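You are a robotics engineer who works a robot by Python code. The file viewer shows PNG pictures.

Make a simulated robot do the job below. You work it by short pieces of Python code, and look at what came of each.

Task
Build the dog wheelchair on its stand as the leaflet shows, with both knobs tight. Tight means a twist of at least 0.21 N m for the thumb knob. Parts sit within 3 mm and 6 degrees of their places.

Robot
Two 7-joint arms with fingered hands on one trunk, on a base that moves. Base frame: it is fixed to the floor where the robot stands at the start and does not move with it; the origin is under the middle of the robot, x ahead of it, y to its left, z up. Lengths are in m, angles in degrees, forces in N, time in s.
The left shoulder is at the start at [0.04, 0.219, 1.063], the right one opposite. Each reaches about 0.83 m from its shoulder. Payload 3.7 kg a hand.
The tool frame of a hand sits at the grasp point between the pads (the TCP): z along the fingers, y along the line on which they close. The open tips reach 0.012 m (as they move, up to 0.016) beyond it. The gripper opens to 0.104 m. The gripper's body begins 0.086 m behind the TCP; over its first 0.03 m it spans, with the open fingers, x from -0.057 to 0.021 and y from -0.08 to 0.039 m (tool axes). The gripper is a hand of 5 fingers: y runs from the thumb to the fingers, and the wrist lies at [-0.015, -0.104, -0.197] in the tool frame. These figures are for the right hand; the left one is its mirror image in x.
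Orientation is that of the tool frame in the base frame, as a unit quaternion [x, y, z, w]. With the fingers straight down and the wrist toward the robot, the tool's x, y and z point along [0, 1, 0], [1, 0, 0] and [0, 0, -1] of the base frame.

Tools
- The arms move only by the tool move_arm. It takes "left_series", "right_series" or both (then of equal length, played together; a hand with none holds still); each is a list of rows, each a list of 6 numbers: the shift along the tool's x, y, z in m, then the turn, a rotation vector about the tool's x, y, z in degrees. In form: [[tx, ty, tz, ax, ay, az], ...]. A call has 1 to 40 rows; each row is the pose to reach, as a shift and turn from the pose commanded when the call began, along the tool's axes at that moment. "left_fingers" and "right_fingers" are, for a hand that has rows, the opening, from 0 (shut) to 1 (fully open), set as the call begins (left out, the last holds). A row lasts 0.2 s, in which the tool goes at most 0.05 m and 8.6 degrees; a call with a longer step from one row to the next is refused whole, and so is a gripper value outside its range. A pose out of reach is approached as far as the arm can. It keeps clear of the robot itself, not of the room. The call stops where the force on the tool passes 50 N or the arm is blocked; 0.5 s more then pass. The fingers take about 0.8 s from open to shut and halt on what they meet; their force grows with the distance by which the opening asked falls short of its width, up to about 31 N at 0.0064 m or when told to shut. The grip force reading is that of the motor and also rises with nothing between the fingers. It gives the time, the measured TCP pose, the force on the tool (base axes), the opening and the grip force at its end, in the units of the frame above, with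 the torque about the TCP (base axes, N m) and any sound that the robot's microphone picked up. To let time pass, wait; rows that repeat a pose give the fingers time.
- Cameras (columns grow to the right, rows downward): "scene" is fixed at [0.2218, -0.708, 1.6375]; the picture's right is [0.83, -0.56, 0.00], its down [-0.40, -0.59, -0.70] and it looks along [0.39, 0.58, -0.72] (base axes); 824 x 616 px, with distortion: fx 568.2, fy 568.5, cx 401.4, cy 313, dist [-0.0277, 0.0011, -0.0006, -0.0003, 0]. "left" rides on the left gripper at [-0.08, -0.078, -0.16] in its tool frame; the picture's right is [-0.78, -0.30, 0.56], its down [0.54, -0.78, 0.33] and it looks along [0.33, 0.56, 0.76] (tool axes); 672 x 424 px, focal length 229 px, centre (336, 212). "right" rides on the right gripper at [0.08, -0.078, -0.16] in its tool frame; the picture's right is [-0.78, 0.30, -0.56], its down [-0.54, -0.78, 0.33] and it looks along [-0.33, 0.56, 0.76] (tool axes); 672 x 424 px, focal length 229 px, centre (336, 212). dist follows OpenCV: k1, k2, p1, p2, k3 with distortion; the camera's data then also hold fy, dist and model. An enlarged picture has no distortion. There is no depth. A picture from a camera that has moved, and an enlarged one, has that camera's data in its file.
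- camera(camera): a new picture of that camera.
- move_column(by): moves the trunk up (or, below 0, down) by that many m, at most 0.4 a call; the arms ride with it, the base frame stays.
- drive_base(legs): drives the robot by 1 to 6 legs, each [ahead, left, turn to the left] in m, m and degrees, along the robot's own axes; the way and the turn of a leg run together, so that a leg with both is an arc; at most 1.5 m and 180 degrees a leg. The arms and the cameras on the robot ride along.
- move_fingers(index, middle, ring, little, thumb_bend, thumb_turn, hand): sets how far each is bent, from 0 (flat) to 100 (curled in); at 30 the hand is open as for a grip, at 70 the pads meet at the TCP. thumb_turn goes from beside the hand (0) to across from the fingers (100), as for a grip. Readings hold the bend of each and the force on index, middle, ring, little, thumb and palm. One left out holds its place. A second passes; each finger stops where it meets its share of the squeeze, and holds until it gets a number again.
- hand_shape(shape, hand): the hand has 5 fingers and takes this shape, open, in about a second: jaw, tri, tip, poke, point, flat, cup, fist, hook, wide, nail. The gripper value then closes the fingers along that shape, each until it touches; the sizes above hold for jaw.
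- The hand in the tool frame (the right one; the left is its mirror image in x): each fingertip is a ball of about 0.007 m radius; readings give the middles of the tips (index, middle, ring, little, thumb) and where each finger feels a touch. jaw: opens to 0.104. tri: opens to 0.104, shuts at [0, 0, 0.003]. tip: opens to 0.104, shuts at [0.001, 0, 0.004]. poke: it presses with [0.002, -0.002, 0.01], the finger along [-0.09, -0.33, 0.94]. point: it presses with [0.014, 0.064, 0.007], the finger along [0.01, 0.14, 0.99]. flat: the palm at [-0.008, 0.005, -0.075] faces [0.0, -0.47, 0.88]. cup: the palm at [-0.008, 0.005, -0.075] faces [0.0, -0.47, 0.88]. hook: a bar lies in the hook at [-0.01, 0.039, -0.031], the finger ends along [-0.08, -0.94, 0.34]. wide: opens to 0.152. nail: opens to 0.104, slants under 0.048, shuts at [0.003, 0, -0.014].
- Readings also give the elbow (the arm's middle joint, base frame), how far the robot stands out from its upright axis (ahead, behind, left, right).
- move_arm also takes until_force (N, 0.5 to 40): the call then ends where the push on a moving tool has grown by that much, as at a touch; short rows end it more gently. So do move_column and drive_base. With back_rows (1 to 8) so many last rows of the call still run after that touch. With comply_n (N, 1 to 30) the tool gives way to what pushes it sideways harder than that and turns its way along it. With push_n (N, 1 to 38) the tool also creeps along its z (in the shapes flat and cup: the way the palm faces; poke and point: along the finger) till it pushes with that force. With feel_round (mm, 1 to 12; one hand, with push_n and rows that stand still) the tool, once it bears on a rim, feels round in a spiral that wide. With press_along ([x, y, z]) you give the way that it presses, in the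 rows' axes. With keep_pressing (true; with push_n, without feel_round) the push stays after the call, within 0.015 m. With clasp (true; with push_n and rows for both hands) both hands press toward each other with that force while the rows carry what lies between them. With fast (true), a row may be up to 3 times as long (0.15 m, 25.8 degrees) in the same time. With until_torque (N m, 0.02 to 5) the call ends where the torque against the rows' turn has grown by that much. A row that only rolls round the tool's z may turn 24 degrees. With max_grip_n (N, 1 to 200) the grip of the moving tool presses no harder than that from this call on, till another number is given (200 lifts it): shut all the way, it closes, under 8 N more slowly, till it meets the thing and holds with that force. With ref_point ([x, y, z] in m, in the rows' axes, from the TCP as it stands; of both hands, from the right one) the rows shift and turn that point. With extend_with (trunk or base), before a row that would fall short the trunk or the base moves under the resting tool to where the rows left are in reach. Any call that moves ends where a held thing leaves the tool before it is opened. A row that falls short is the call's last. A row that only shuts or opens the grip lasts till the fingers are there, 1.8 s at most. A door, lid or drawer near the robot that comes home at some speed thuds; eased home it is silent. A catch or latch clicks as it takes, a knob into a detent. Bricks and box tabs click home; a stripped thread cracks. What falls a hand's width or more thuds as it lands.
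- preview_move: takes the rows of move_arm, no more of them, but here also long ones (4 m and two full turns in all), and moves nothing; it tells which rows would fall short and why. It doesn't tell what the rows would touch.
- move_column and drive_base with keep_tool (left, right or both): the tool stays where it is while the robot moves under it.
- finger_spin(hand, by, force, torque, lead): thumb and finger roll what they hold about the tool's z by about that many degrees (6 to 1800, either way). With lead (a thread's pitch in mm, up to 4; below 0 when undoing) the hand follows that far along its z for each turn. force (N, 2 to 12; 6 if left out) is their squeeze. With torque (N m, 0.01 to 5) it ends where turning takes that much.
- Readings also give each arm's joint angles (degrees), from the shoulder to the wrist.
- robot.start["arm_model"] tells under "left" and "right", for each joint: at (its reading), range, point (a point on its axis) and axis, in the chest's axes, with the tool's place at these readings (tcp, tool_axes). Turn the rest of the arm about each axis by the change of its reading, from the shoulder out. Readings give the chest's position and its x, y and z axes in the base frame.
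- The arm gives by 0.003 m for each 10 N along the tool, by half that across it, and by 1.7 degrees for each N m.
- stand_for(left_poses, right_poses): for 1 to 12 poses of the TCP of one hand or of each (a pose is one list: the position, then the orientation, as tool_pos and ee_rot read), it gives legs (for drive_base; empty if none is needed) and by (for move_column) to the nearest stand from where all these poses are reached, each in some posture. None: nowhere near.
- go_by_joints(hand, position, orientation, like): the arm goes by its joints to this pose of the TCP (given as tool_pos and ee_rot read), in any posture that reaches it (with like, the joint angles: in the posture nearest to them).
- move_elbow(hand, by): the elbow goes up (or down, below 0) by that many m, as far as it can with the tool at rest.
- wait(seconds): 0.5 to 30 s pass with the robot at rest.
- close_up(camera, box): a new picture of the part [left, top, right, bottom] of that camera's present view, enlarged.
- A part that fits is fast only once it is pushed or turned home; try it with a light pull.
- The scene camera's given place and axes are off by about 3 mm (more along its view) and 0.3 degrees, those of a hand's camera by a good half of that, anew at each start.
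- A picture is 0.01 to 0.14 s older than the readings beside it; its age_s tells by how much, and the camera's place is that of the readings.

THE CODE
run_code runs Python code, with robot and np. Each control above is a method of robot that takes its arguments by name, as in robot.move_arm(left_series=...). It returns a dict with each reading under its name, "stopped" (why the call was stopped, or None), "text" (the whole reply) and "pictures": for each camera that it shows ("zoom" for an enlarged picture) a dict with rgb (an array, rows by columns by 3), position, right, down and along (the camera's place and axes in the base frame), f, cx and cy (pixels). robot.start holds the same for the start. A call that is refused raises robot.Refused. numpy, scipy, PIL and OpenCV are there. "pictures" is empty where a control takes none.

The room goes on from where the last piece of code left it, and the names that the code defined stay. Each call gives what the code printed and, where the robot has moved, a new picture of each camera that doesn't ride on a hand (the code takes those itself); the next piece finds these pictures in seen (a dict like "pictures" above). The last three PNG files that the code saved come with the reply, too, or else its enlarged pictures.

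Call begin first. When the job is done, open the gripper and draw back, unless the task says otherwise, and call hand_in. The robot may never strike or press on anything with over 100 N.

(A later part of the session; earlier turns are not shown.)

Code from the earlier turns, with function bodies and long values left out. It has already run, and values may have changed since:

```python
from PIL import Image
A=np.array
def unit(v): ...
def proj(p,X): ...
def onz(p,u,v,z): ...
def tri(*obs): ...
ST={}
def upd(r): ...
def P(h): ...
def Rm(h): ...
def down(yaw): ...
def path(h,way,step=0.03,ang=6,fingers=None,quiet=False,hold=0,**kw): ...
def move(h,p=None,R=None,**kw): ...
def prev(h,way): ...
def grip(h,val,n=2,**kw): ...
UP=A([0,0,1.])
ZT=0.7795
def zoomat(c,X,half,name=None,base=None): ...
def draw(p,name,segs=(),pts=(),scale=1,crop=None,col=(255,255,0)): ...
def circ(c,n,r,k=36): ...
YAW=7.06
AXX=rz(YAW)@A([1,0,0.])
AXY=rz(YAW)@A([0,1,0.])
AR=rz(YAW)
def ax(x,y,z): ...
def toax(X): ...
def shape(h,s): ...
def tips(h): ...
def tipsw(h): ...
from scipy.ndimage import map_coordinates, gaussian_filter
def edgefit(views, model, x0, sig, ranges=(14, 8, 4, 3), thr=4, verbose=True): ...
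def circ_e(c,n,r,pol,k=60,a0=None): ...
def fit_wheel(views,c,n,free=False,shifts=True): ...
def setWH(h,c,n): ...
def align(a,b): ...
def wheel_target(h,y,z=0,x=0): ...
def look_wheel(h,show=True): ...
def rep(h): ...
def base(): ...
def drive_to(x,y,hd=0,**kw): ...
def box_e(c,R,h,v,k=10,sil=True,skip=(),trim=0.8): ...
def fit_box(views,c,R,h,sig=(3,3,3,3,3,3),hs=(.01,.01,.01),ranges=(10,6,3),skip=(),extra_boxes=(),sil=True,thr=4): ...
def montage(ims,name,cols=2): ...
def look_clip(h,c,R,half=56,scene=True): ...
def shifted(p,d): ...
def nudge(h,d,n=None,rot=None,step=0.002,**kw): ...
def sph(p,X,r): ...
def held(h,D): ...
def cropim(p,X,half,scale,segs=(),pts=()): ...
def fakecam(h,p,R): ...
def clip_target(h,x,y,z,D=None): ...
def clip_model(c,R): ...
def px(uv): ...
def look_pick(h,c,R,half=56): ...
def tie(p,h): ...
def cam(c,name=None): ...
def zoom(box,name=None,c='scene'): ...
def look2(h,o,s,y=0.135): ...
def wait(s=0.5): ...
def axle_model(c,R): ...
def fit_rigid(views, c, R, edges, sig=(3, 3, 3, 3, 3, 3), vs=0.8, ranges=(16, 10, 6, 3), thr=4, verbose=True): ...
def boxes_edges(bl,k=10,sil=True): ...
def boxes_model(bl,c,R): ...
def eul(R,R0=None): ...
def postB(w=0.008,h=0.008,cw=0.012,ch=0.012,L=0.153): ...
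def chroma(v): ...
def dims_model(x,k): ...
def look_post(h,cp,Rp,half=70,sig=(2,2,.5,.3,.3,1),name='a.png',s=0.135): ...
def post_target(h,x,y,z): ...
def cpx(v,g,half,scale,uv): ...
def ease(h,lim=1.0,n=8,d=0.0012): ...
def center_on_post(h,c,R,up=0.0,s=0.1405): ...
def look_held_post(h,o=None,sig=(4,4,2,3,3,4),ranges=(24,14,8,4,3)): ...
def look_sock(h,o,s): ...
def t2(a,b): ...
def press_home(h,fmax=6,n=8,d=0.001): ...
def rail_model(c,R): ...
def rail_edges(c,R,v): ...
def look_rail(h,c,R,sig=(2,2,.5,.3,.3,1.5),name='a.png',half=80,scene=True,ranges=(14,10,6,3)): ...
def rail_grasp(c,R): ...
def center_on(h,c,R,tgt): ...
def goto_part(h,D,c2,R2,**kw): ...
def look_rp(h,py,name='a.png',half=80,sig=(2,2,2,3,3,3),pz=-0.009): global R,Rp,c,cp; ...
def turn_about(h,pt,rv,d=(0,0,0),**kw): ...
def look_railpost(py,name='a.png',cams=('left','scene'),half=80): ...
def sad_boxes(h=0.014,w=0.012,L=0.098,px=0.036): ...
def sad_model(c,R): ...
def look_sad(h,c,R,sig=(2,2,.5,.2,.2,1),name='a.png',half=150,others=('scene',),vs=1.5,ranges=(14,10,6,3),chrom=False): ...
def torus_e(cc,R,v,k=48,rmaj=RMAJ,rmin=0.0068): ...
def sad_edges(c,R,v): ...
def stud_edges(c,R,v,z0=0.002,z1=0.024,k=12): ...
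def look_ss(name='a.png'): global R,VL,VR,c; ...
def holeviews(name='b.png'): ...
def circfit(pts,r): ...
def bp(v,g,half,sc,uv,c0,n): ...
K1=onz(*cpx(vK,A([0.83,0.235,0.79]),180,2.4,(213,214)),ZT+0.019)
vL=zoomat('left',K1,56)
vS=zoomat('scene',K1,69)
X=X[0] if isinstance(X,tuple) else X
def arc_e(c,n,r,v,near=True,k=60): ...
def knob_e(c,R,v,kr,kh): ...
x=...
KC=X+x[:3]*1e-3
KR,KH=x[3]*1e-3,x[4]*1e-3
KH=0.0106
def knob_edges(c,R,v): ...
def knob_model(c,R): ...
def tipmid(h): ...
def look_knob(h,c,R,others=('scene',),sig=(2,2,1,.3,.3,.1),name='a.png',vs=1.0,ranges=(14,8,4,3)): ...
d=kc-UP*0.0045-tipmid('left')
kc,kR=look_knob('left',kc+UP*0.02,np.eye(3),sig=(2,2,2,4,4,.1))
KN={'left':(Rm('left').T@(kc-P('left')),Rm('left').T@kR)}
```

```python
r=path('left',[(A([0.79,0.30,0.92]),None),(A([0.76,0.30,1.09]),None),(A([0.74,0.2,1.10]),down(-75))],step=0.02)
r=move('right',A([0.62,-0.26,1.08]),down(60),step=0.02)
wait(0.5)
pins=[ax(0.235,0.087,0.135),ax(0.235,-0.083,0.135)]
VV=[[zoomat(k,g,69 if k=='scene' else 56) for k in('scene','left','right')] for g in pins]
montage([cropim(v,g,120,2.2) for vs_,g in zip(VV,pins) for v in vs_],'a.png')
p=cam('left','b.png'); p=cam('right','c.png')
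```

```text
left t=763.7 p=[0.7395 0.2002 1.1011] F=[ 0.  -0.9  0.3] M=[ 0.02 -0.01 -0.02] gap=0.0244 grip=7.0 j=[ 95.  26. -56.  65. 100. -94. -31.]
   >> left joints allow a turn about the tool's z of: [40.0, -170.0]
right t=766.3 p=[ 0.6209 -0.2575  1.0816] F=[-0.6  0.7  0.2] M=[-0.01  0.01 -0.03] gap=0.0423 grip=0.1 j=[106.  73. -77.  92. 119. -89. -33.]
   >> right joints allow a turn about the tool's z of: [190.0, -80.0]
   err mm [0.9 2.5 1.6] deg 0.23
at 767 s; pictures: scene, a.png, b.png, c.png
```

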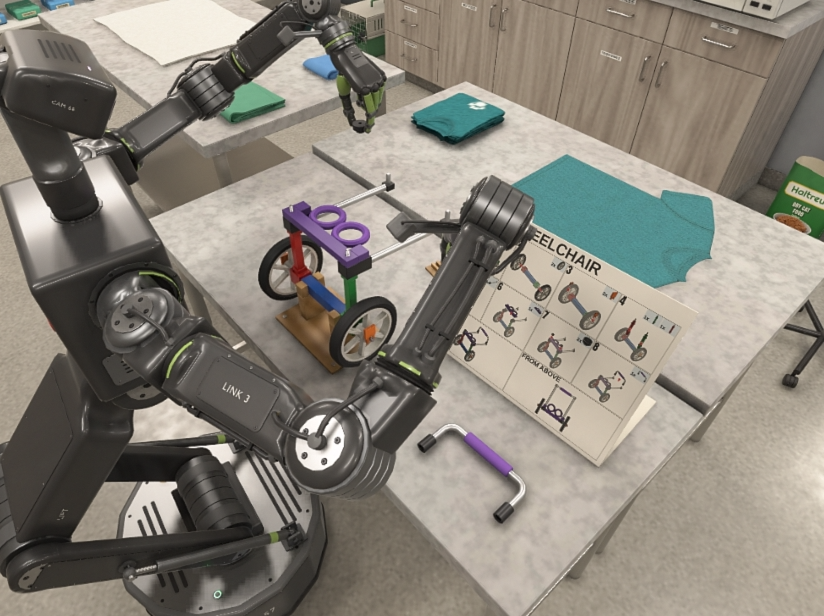

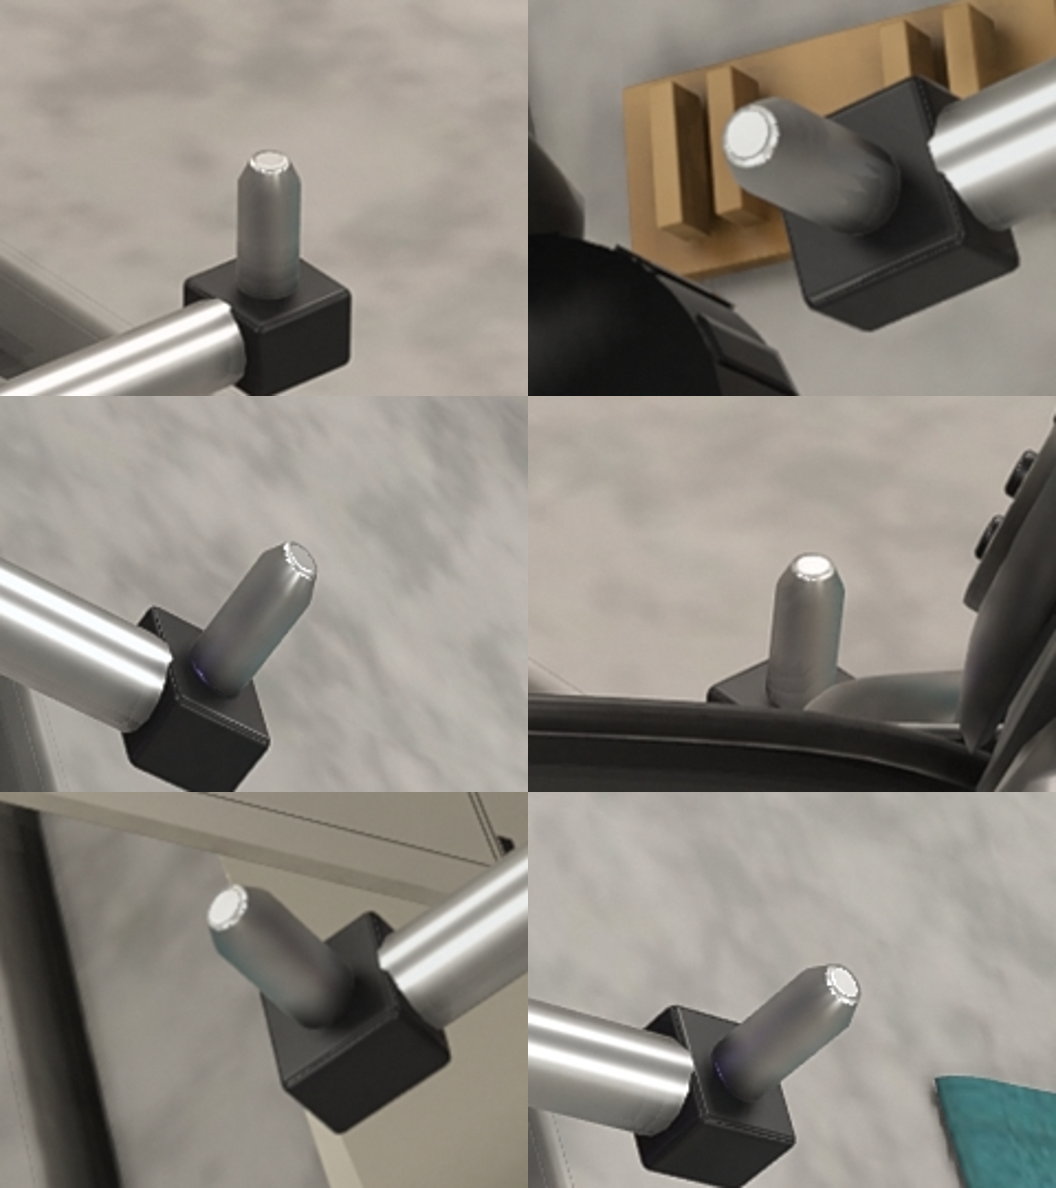

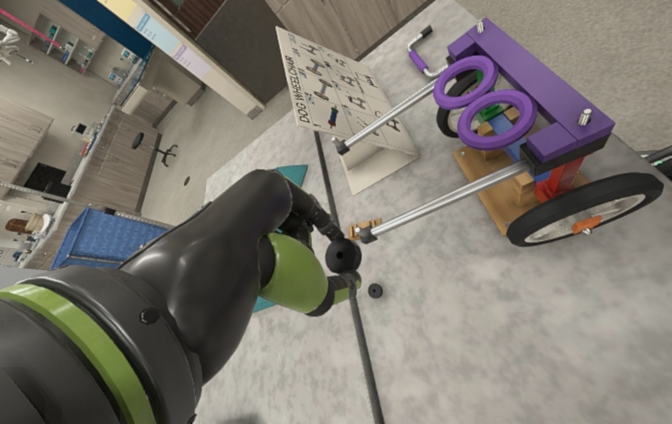

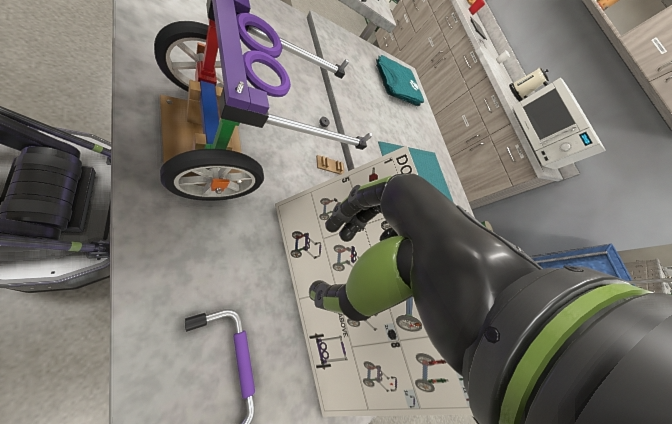

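```python
uv=[[(269,160),(751-528,134),(299,557-396)],[(812-528,566-396),(227,907-792),(843-528,983-792)]]
PT=[]
for vs_,g,u in zip(VV,pins,uv):
    X,e=tri(*[cpx(v,g,120,2.2,w) for v,w in zip(vs_,u)]); PT.append(X); print(toax(X)*1000,e)
studs=[ax(0.003,0.087,0.171),ax(0.003,-0.083,0.171)]
VS=[[zoomat(k,g,69 if k=='scene' else 56) for k in('scene','left','right')] for g in studs]
montage([cropim(v,g,100,2.64) for vs_,g in zip(VS,studs) for v in vs_],'a.png')
```

```text
[233.2791  83.3028 144.7116] [0.2745 0.2207 0.1434]
[232.8908 -88.8336 144.6984] [0.5253 0.1901 0.3617]
at 767 s; pictures: a.png
```

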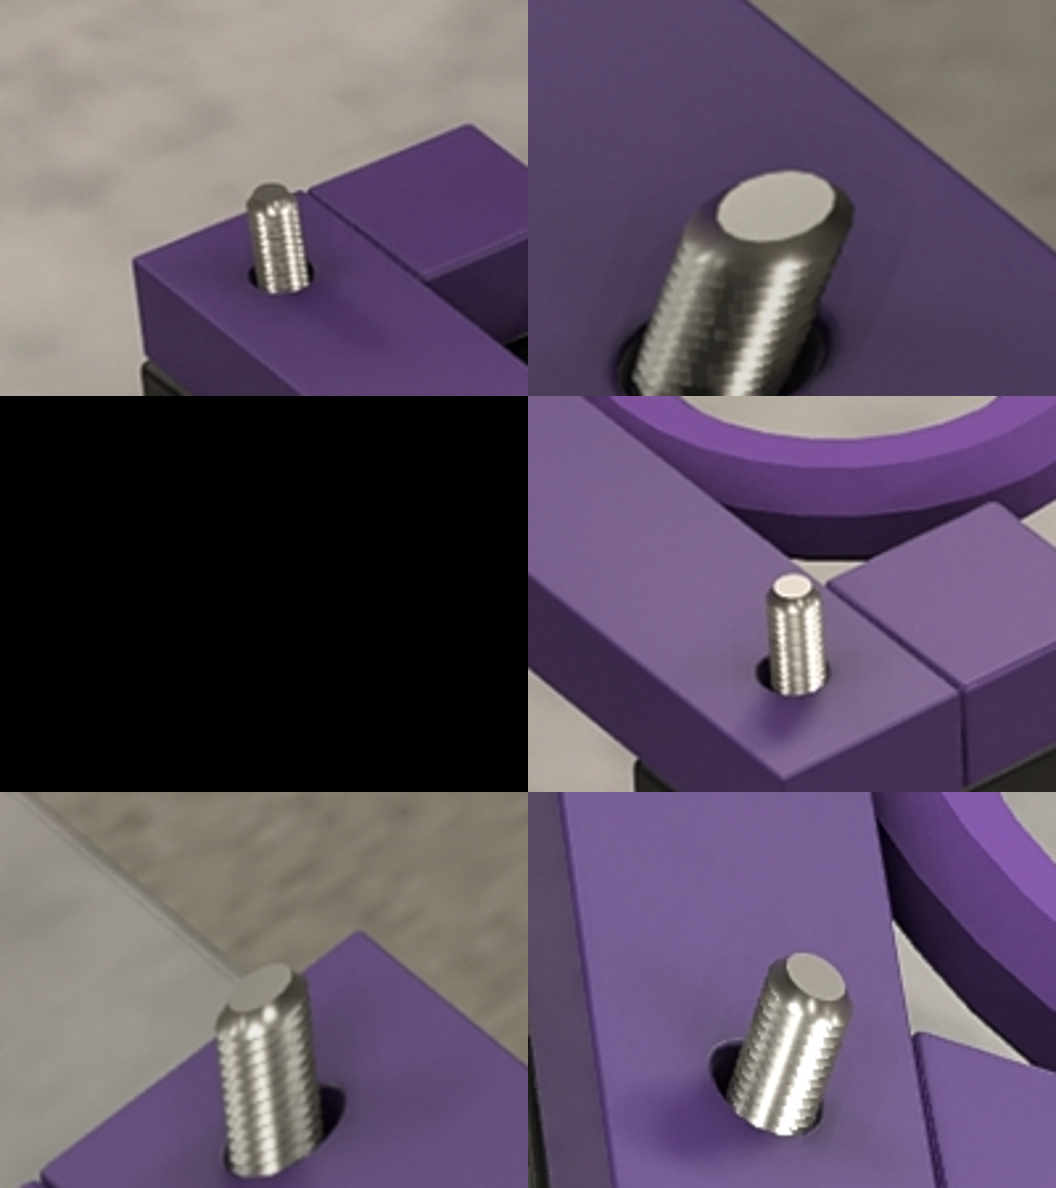

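```python
uv=[[(271,193),(776-528,206)],[(792-528,586-396),(260,987-792),(816-528,977-792)]]
STP=[]
for vs_,g,u in zip(VS,studs,uv):
    X,e=tri(*[cpx(v,g,100,2.64,w) for v,w in zip(vs_,u)]); STP.append(X); print(toax(X)*1000,e)
ey=unit(STP[0]-STP[1]); print('axle yaw vs AR',np.degrees(np.arctan2(-ey@AXX,ey@AXY)),'roll',np.degrees(ey[2]))
for s,p in zip(STP,PT): print('pin - stud: lateral',(p-s)@ey*1000,'dz',(p-s)[2]*1000,'len',np.linalg.norm((p-s)[:2])*1000)
```

```text
[  3.9549  87.072  171.4827] [0.0757 0.0757]
[  3.774  -82.4482 171.942 ] [0.4875 0.1447 0.5585]
axle yaw vs AR -0.06114582432695667 roll -0.15522712446573148
pin - stud: lateral -3.4518983643936085 dz -26.771089678904623 len 229.3551714509134
pin - stud: lateral -6.067054511321452 dz -27.24354962829345 len 229.20572181823772
at 767 s; pictures: none, as the robot has not moved
```

```python
from scipy.ndimage import label, center_of_mass
def pin_top(k,camn='left',ref=None):
    g=PT[k]; v=zoomat(camn,g,69 if camn=='scene' else 56); u0=proj(v,g)
    I=gaussian_filter(v['rgb'].astype(float).mean(2),1.5); Y,Xg=np.mgrid[:I.shape[0],:I.shape[1]]
    m=(I>205)&(np.hypot(Xg+.5-u0[0],Y+.5-u0[1])<60); L,n=label(m); best=None
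    for i in range(1,n+1):
        s=(L==i); 
        if s.sum()<25: continue
        cy,cx=center_of_mass(s); d=np.hypot(cx+.5-u0[0],cy+.5-u0[1])
        if best is None or d<best[0]: best=(d,cx+.5,cy+.5,s.sum())
    if best is None: print('no pin'); return None,v
    X=onz(v,best[1],best[2],g[2]); return X,v
def pins_report(cams=('left',)):
    for k in(0,1):
        for cn in cams:
            X,v=pin_top(k,cn)
            if X is not None: print(['red','green'][k],cn,(toax(X)*1000).round(1),'lateral',round((X-STP[k])@ey*1000,1))
pins_report(('left','scene'))
Rr=down(YAW+90)
pg=ax(0.165,-0.087+0.010,0.122+0.003)
prev('right',[(pg+UP*0.09,Rr),(pg,Rr)])
r=path('right',[(pg+UP*0.09,Rr),(pg+UP*0.03,Rr)],step=0.02)
wait(0.5)
v=zoomat('right',pg,80); 
montage([draw(v,None,[A([ax(0.04,-0.083,0.127),ax(0.23,-0.0888,0.12)])],pts=tipsw('right')[[0,1,4]])],'a.png')
pins_report()
```

```text
red left [233.8  83.3 144.7] lateral -3.4
red scene [232.5  82.4 144.7] lateral -4.3
green left [233.4 -89.1 144.7] lateral -6.3
green scene [232.4 -89.4 144.7] lateral -6.6
every row is in reach
right fingertips at the last pose, as now bent (base frame): [[0.704, 0.001, 0.988], [0.72, 0.004, 0.988], [0.742, -0.029, 1.048], [0.754, -0.028, 1.054], [0.72, -0.055, 0.989]]
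right t=770.8 p=[ 0.7179 -0.0244  1.0208] F=[-0.1 -0.3  0.5] M=[-0.03  0.01  0.  ] gap=0.0423 grip=0.0 j=[ 98.  32. -80.  69. 122. -85. -57.]
   >> right joints allow a turn about the tool's z of: [220.0, -40.0]
red left [233.7  83.8 144.7] lateral -2.9
green left [233.6 -88.3 144.7] lateral -5.6
at 771 s; pictures: scene, a.png
```

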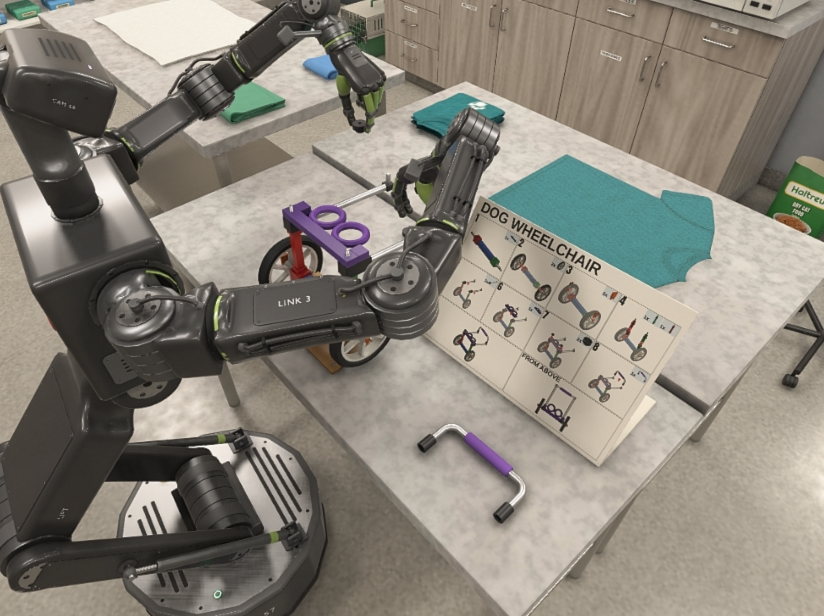

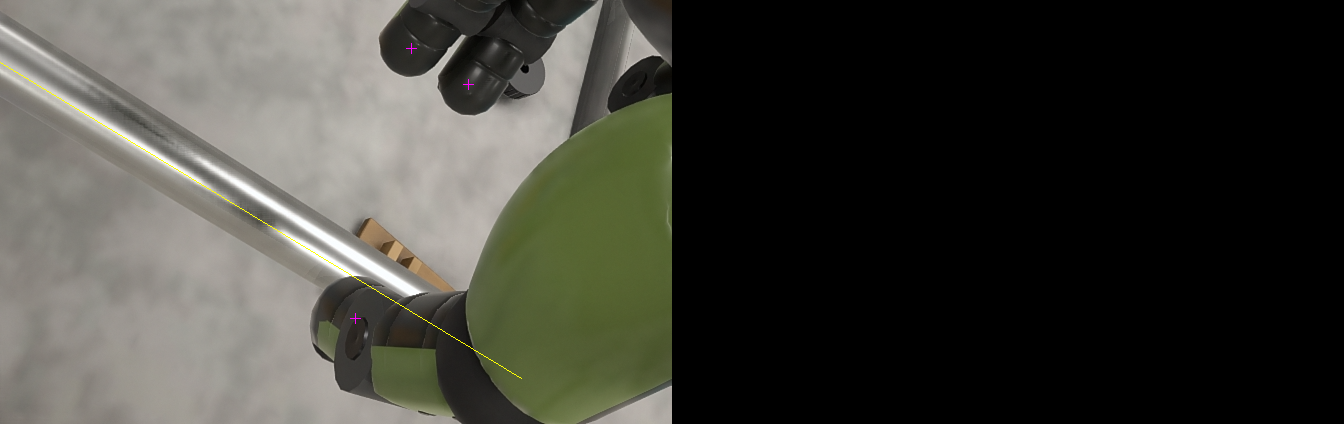

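```python
r=nudge('right',AR@A([0,-0.002,-0.030]),step=0.004,until_force=2)
wait(0.5); pins_report()
for i in range(7):
    r=nudge('right',AXY*0.0015,n=2,hold=1,until_force=3)
    X,_=pin_top(1); X0,_=pin_top(0)
    lat=(X-STP[1])@ey*1000; print('green',round(lat,1),'red',round((X0-STP[0])@ey*1000,1))
    if lat>-0.5 or r['stopped']: break
r=nudge('right',-AXY*0.005,n=3,hold=1); wait(0.5); pins_report()
```

```text
right p=[ 0.7168 -0.0266  0.9922] Fax=[ 0.3 -0.   0.2] Max=[-0.02  0.    0.01] gap=0.0423 ff=[0.1, 0.0, 0.1, 0.0, 0.1, 0.1] 
red left [233.7  84.  144.7] lateral -2.7
green left [233.6 -88.3 144.7] lateral -5.6
right p=[ 0.7167 -0.0257  0.9927] Fax=[-0.9 -0.1  0.8] Max=[-0.05  0.04  0.  ] gap=0.0423 ff=[0.0, 0.1, 0.0, 0.0, 0.0, 0.0] 
green -5.6 red -2.7
right p=[ 0.7155 -0.0234  0.9926] Fax=[-0.5  0.3  0.9] Max=[-0.   -0.02  0.02] gap=0.0423 ff=[0.1, 0.1, 0.0, 0.1, 0.0, 0.0] 
green -5.4 red -2.6
right p=[ 0.7145 -0.0228  0.9928] Fax=[-0.8 -0.8  0. ] Max=[0.02 0.02 0.02] gap=0.0423 ff=[0.0, 0.0, 0.0, 0.1, 0.0, 0.0] 
green -5.6 red -2.7
right p=[ 0.7152 -0.02    0.9926] Fax=[ 0.5 -0.3 -0.5] Max=[ 0.01 -0.02 -0.02] gap=0.0423 ff=[0.0, 0.0, 0.0, 0.0, 0.0, 0.0] 
green -5.6 red -2.7
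right p=[ 0.7152 -0.0198  0.9927] Fax=[-0.  -0.4  0.4] Max=[-0.03 -0.04 -0.05] gap=0.0423 ff=[0.0, 0.0, 0.0, 0.1, 0.0, 0.0] 
green -5.6 red -2.6
right p=[ 0.7152 -0.0182  0.9915] Fax=[0.1 0.8 0. ] Max=[-0.01  0.    0.02] gap=0.0426 ff=[0.0, 0.0, 0.0, 0.0, 0.2, 0.0] 
green -4.9 red -2.8
right p=[ 0.7153 -0.0167  0.9923] Fax=[-0.1 -0.4 -0.5] Max=[ 0.01 -0.    0.04] gap=0.0443 ff=[0.0, 0.1, 0.0, 0.1, 0.3, 0.0] 
green -4.2 red -2.5
right p=[ 0.7151 -0.0226  0.9924] Fax=[-0.   0.6  0.8] Max=[-0.02 -0.01  0.01] gap=0.0439 ff=[0.1, 0.1, 0.0, 0.0, 0.0, 0.0] 
red left [233.8  84.2 144.7] lateral -2.5
green left [233.7 -87.5 144.7] lateral -4.7
at 782 s; pictures: scene, 1297_zoom.png, 1301_zoom.png, 1303_zoom.png
```

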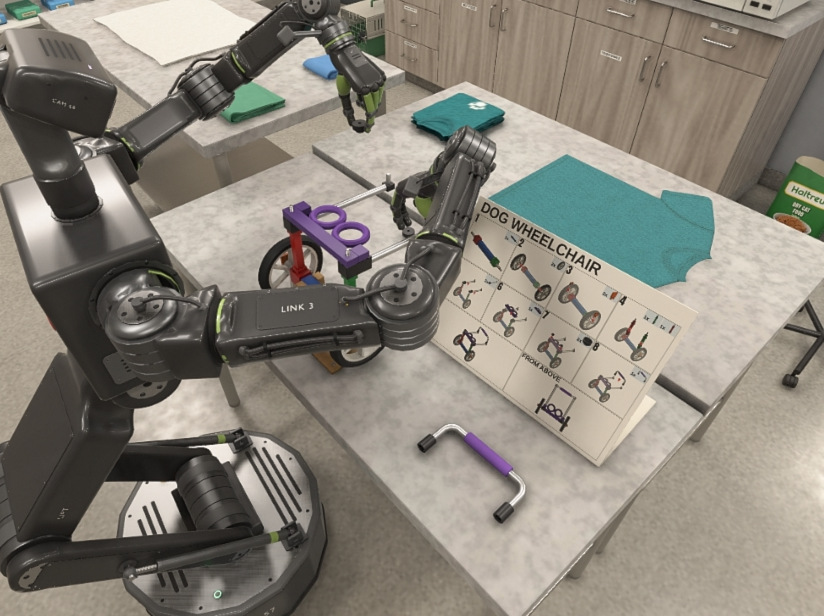

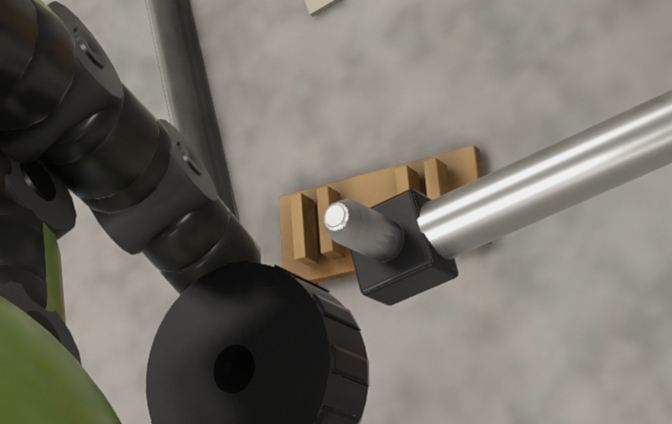

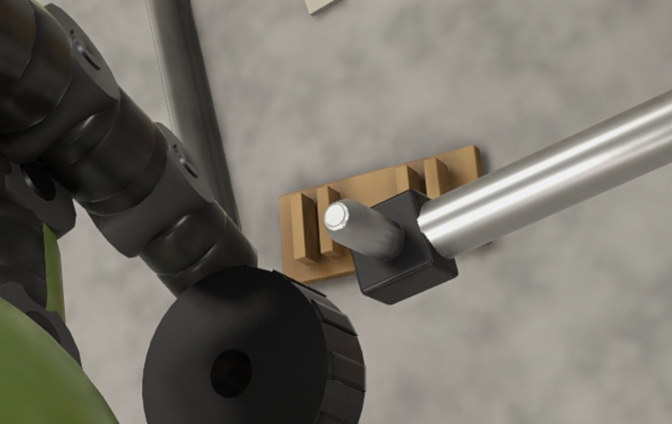

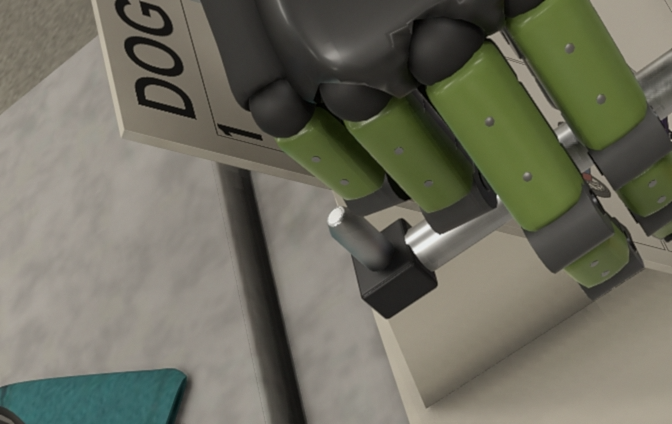

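```python
def push_rail(k,goal=0.8,n=10,first=0.005):
    r=nudge('right',AXY*first,n=3,hold=1,until_force=3)
    for i in range(n):
        r=nudge('right',AXY*0.0012,n=2,hold=1,until_force=3)
        X,_=pin_top(k); X0,_=pin_top(1-k)
        lat=(X-STP[k])@ey*1000; print('  pushed',round(lat,1),'other',None if X0 is None else round((X0-STP[1-k])@ey*1000,1))
        if lat>goal or r['stopped'] or ST['right_finger forces'][4]>2.0: break
    r=nudge('right',-AXY*0.007,n=4,hold=1); wait(1); pins_report()
push_rail(1,goal=1.0)
Image.new('RGB',(8,8)).save('a.png')
```

```text
right p=[ 0.7152 -0.0174  0.9921] Fax=[ 0.1 -0.6 -0.1] Max=[-0.02 -0.01  0.01] gap=0.044 ff=[0.1, 0.0, 0.0, 0.0, 0.4, 0.0] 
right p=[ 0.7144 -0.0163  0.9934] Fax=[-0.7 -0.5  0.7] Max=[-0.02 -0.03 -0.01] gap=0.0439 ff=[0.0, 0.0, 0.0, 0.0, 0.6, 0.0] 
  pushed -3.3 other -2.5
right p=[ 0.7142 -0.0154  0.9923] Fax=[-0.6  0.2  0.1] Max=[-0.01  0.    0.  ] gap=0.0439 ff=[0.0, 0.0, 0.1, 0.0, 0.1, 0.0] 
   >> heard: pop
  pushed 7.5 other -2.9
right p=[ 0.7142 -0.0211  0.9921] Fax=[1.  0.2 0.6] Max=[-0.   -0.04  0.03] gap=0.0439 ff=[0.1, 0.0, 0.0, 0.1, 0.0, 0.0] 
red left [233.7  84.4 144.7] lateral -2.4
green left [234.4 -75.5 144.7] lateral 7.3
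at 787 s; pictures: scene, a.png
```

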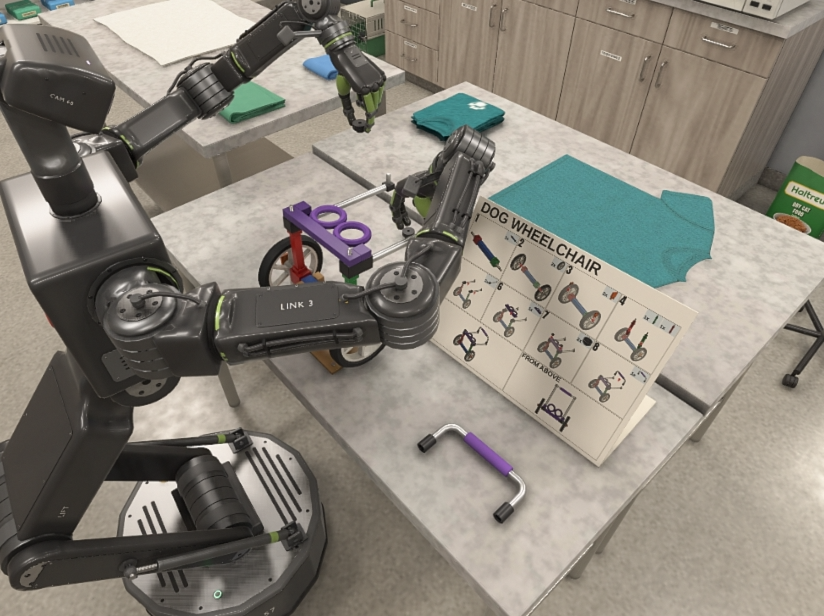

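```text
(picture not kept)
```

```python
v=zoomat('right',ax(0.165,-0.08,0.122),110,'c.png')
r=nudge('right',UP*0.03,step=0.004,until_force=2)
r=path('right',[(P('right')+UP*0.06,None),(A([0.56,-0.28,1.05]),down(60))],step=0.025)
wait(0.5)
VV=[[zoomat(k,g,69 if k=='scene' else 56) for k in('scene','left','right')] for g in pins]
montage([cropim(v,g,120,2.2) for vs_,g in zip(VV,pins) for v in vs_],'a.png')
v1=zoomat('right',ax(0,-0.083,0.02),56); v2=zoomat('right',ax(0.01,-0.083,0.135),56); v3=zoomat('scene',ax(0,-0.083,0.07),69)
montage([draw(v1,None),draw(v2,None),draw(v3,None)],'b.png')
```

```text
right p=[ 0.715  -0.0213  1.0229] Fax=[-0.7  0.7  0.1] Max=[-0.02 -0.04  0.  ] gap=0.0439 ff=[0.1, 0.0, 0.0, 0.0, 0.1, 0.0] 
right t=793.1 p=[ 0.5606 -0.2805  1.0482] F=[-0.4 -0.9 -0.7] M=[0.02 0.02 0.01] gap=0.0439 grip=0.0 j=[ 99.  87. -73. 105. 121. -85. -37.]
   >> right joints allow a turn about the tool's z of: [110.0, -110.0]
at 794 s; pictures: scene, c.png, a.png, b.png
```

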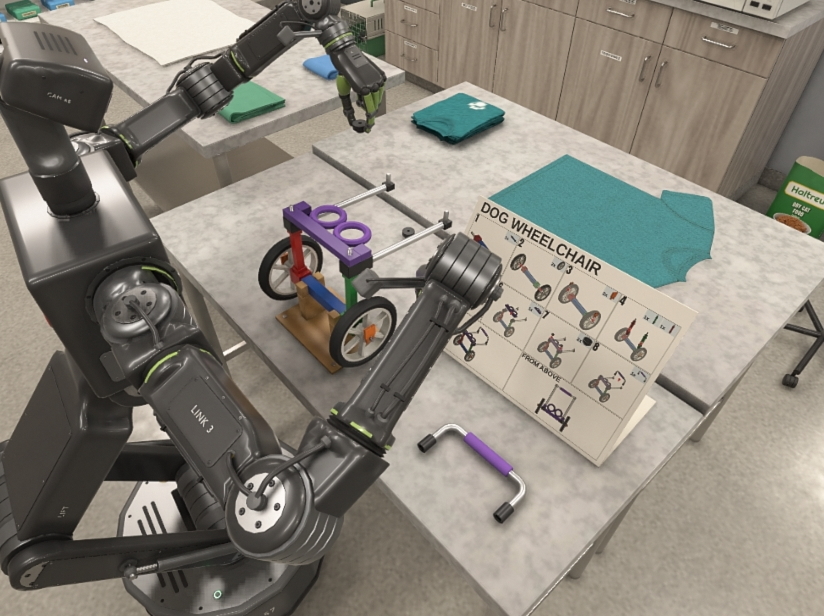

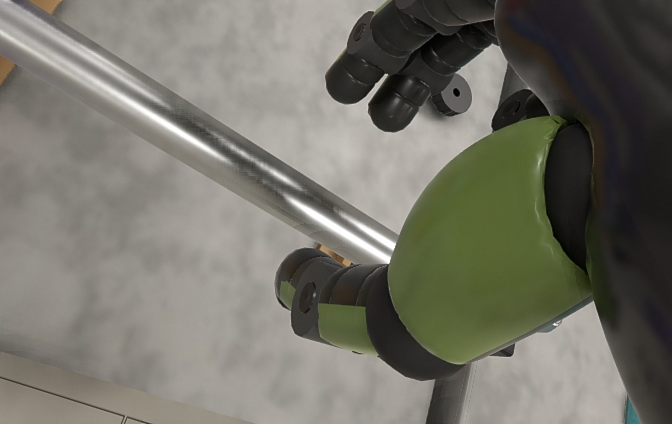

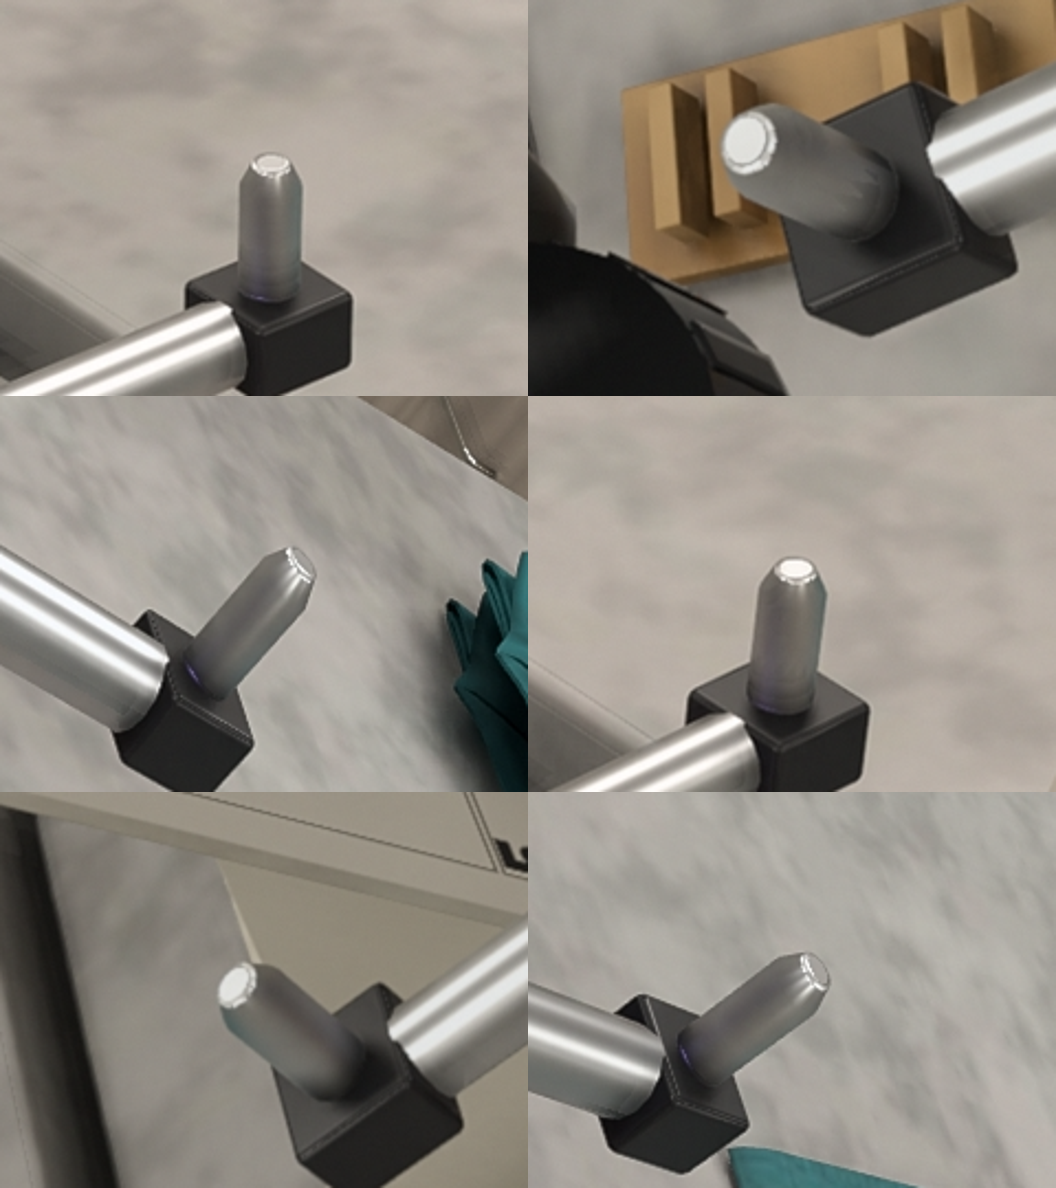

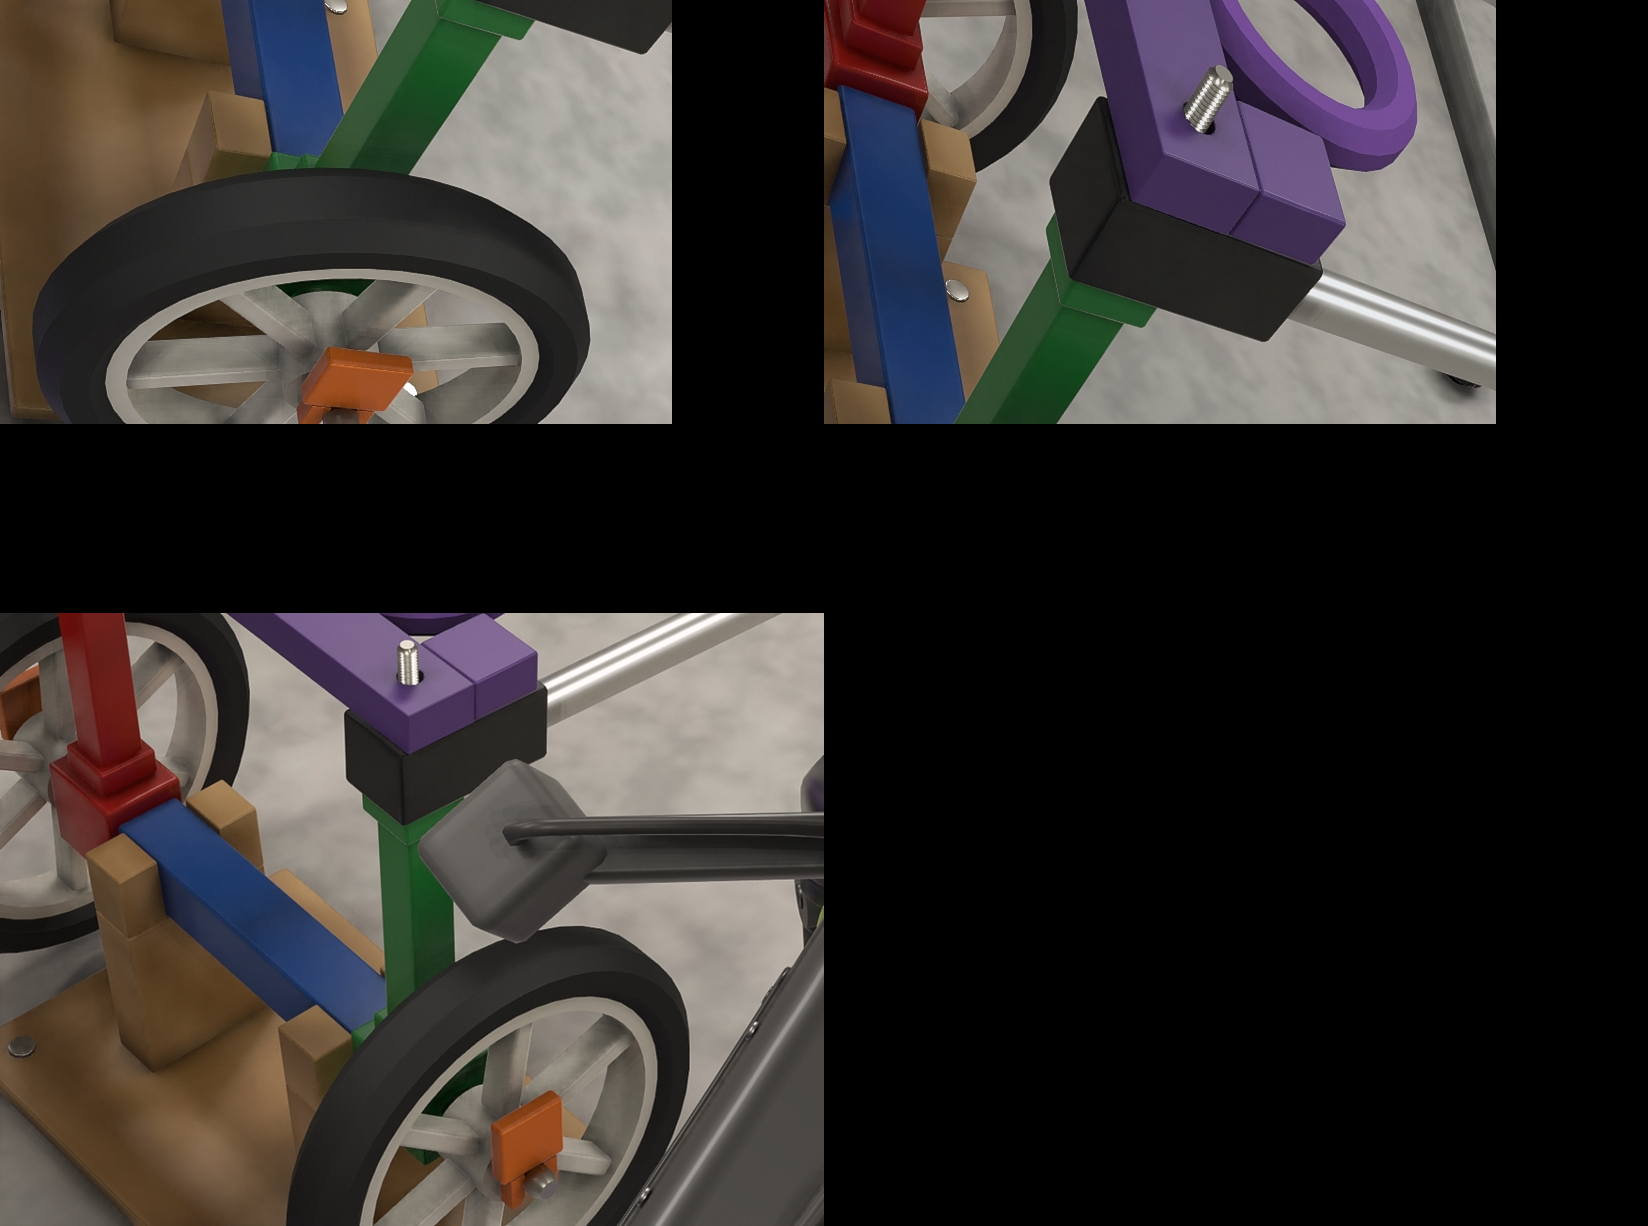

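```python
uv=[[(270,163),(748-528,141),(299,564-396)],[(795-528,569-396),(237,985-792),(815-528,972-792)]]
PT2=[]
for vs_,g,u in zip(VV,pins,uv):
    X,e=tri(*[cpx(v,g,120,2.2,w) for v,w in zip(vs_,u)]); PT2.append(X); print(toax(X)*1000,e)
VS=[[zoomat(k,g,69 if k=='scene' else 56) for k in('scene','left','right')] for g in studs]
montage([cropim(v,g,100,2.64) for vs_,g in zip(VS,studs) for v in vs_],'a.png')
v1=zoomat('left',ax(0,-0.083,0.02),56); v2=zoomat('left',ax(0,0.087,0.02),56)
montage([draw(v1,None),draw(v2,None)],'b.png')
```

```text
[233.8231  83.7795 143.3675] [0.0907 0.663  0.6362]
[236.3384 -82.2482 138.629 ] [0.2067 0.5456 0.3427]
at 794 s; pictures: a.png, b.png
```

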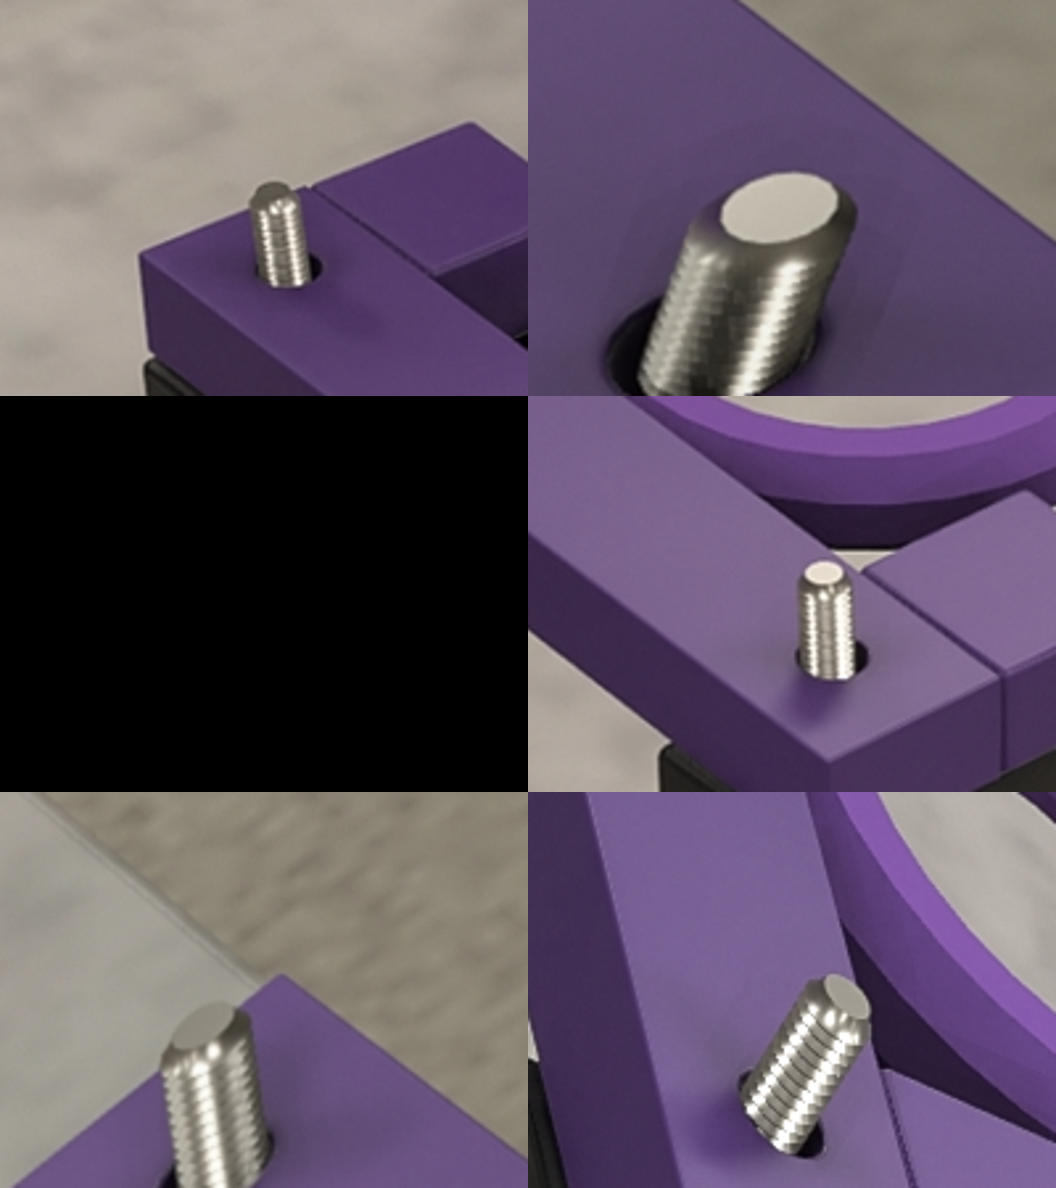

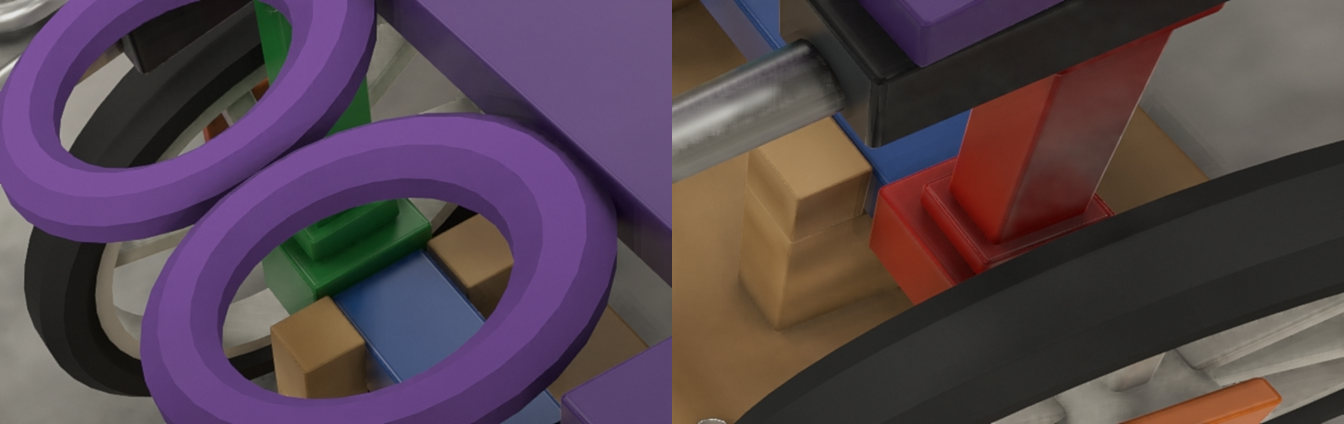

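```python
uv=[[(274,192),(779-528,207)],[(823-528,572-396),(205,1026-792),(846-528,996-792)]]
for vs_,g,u in zip(VS,studs,uv):
    X,e=tri(*[cpx(v,g,100,2.64,w) for v,w in zip(vs_,u)]); print(toax(X)*1000,e)
```

```text
[  4.1881  87.1874 171.4655] [0.287 0.287]
[  7.2677 -82.7466 171.7836] [0.1316 0.0722 0.1507]
at 794 s; pictures: none, as the robot has not moved
```

```python
r=move('right',A([0.56,-0.26,1.08]),down(30),step=0.03)
drive_to(0.06,0.05,0)
r=upd(robot.move_column(by=0.10)); print(ST['chest position'],P('left'),P('right'),r['stopped'])
r=move('left',A([0.66,0.20,1.10]),down(-85),step=0.02)
shape('right','tip'); r=grip('right',0.64,2); print(tips('right')[[0,4]])
Rr=down(YAW); pg=ax(0.0185,-0.083,0.158)
prev('right',[(pg+UP*0.06,Rr),(pg,Rr)])
r=path('right',[(pg+A([-0.02,-0.08,0.09]),Rr),(pg+UP*0.035,Rr)],step=0.02)
wait(0.5)
VS=[[zoomat(k,g,69 if k=='scene' else 56) for k in('left','right')] for g in studs]
montage([cropim(v,g,200,1.76) for vs_,g in zip(VS,studs) for v in vs_],'a.png')
print(ST['left_finger forces'],ST['left_finger_gap'])
```

```text
right t=795.3 p=[ 0.5616 -0.2601  1.0816] F=[-0.6 -0.2 -0.6] M=[ 0.02 -0.02  0.02] gap=0.0439 grip=0.1 j=[103.  88. -68. 116. 105. -84.   3.]
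   >> right joints allow a turn about the tool's z of: [170.0, -130.0]
   err mm [ 1.6 -0.1  1.6] deg 0.28
base [0.0656 0.0528 0.3   ] None
[0.0659, 0.0488, 1.2099] [0.6121 0.1635 1.2017] [ 0.4348 -0.2975  1.1822] None
left t=800.7 p=[0.6614 0.2004 1.0992] F=[0.6 0.3 0.4] M=[ 0.   -0.02  0.02] gap=0.025 grip=6.4 j=[ 86.  24. -56.  50.  98. -93. -58.]
   >> left joints allow a turn about the tool's z of: [20.0, -190.0]
   err mm [ 1.4  0.4 -0.8] deg 0.24
tip 0.0989 [[0.0013, 0.0584, 0.0035], [-0.0085, -0.0031, -0.0451], [-0.0245, -0.0071, -0.0555], [-0.0384, -0.0081, -0.0616], [-0.0001, -0.0595, 0.0021]]
right t=803.5 p=[ 0.435  -0.2975  1.1832] F=[-0.2  0.1  0.2] M=[-0.01 -0.01  0.06] gap=0.0687 grip=0.1 j=[ 99.  88. -64. 117. 105. -84.   4.]
   >> right joints allow a turn about the tool's z of: [170.0, -130.0]
[[ 0.0004  0.0399  0.004 ]
 [ 0.0001 -0.0411  0.0029]]
every row is in reach
right fingertips at the last pose, as now bent (base frame): [[0.612, -0.044, 1.018], [0.569, -0.058, 1.069], [0.568, -0.075, 1.077], [0.568, -0.086, 1.084], [0.531, -0.054, 1.019]]
right t=807.7 p=[ 0.5719 -0.0489  1.0581] F=[ 0.4  0.3 -0.5] M=[ 0.03 -0.02 -0.02] gap=0.0687 grip=0.0 j=[ 92.  38. -83. 111.  60. -82.  67.]
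   >> right joints allow a turn about the tool's z of: [140.0, -200.0]
[6.1, 0.0, 0.0, 0.0, 6.1, 0.1] 0.025
at 808 s; pictures: scene, a.png
```

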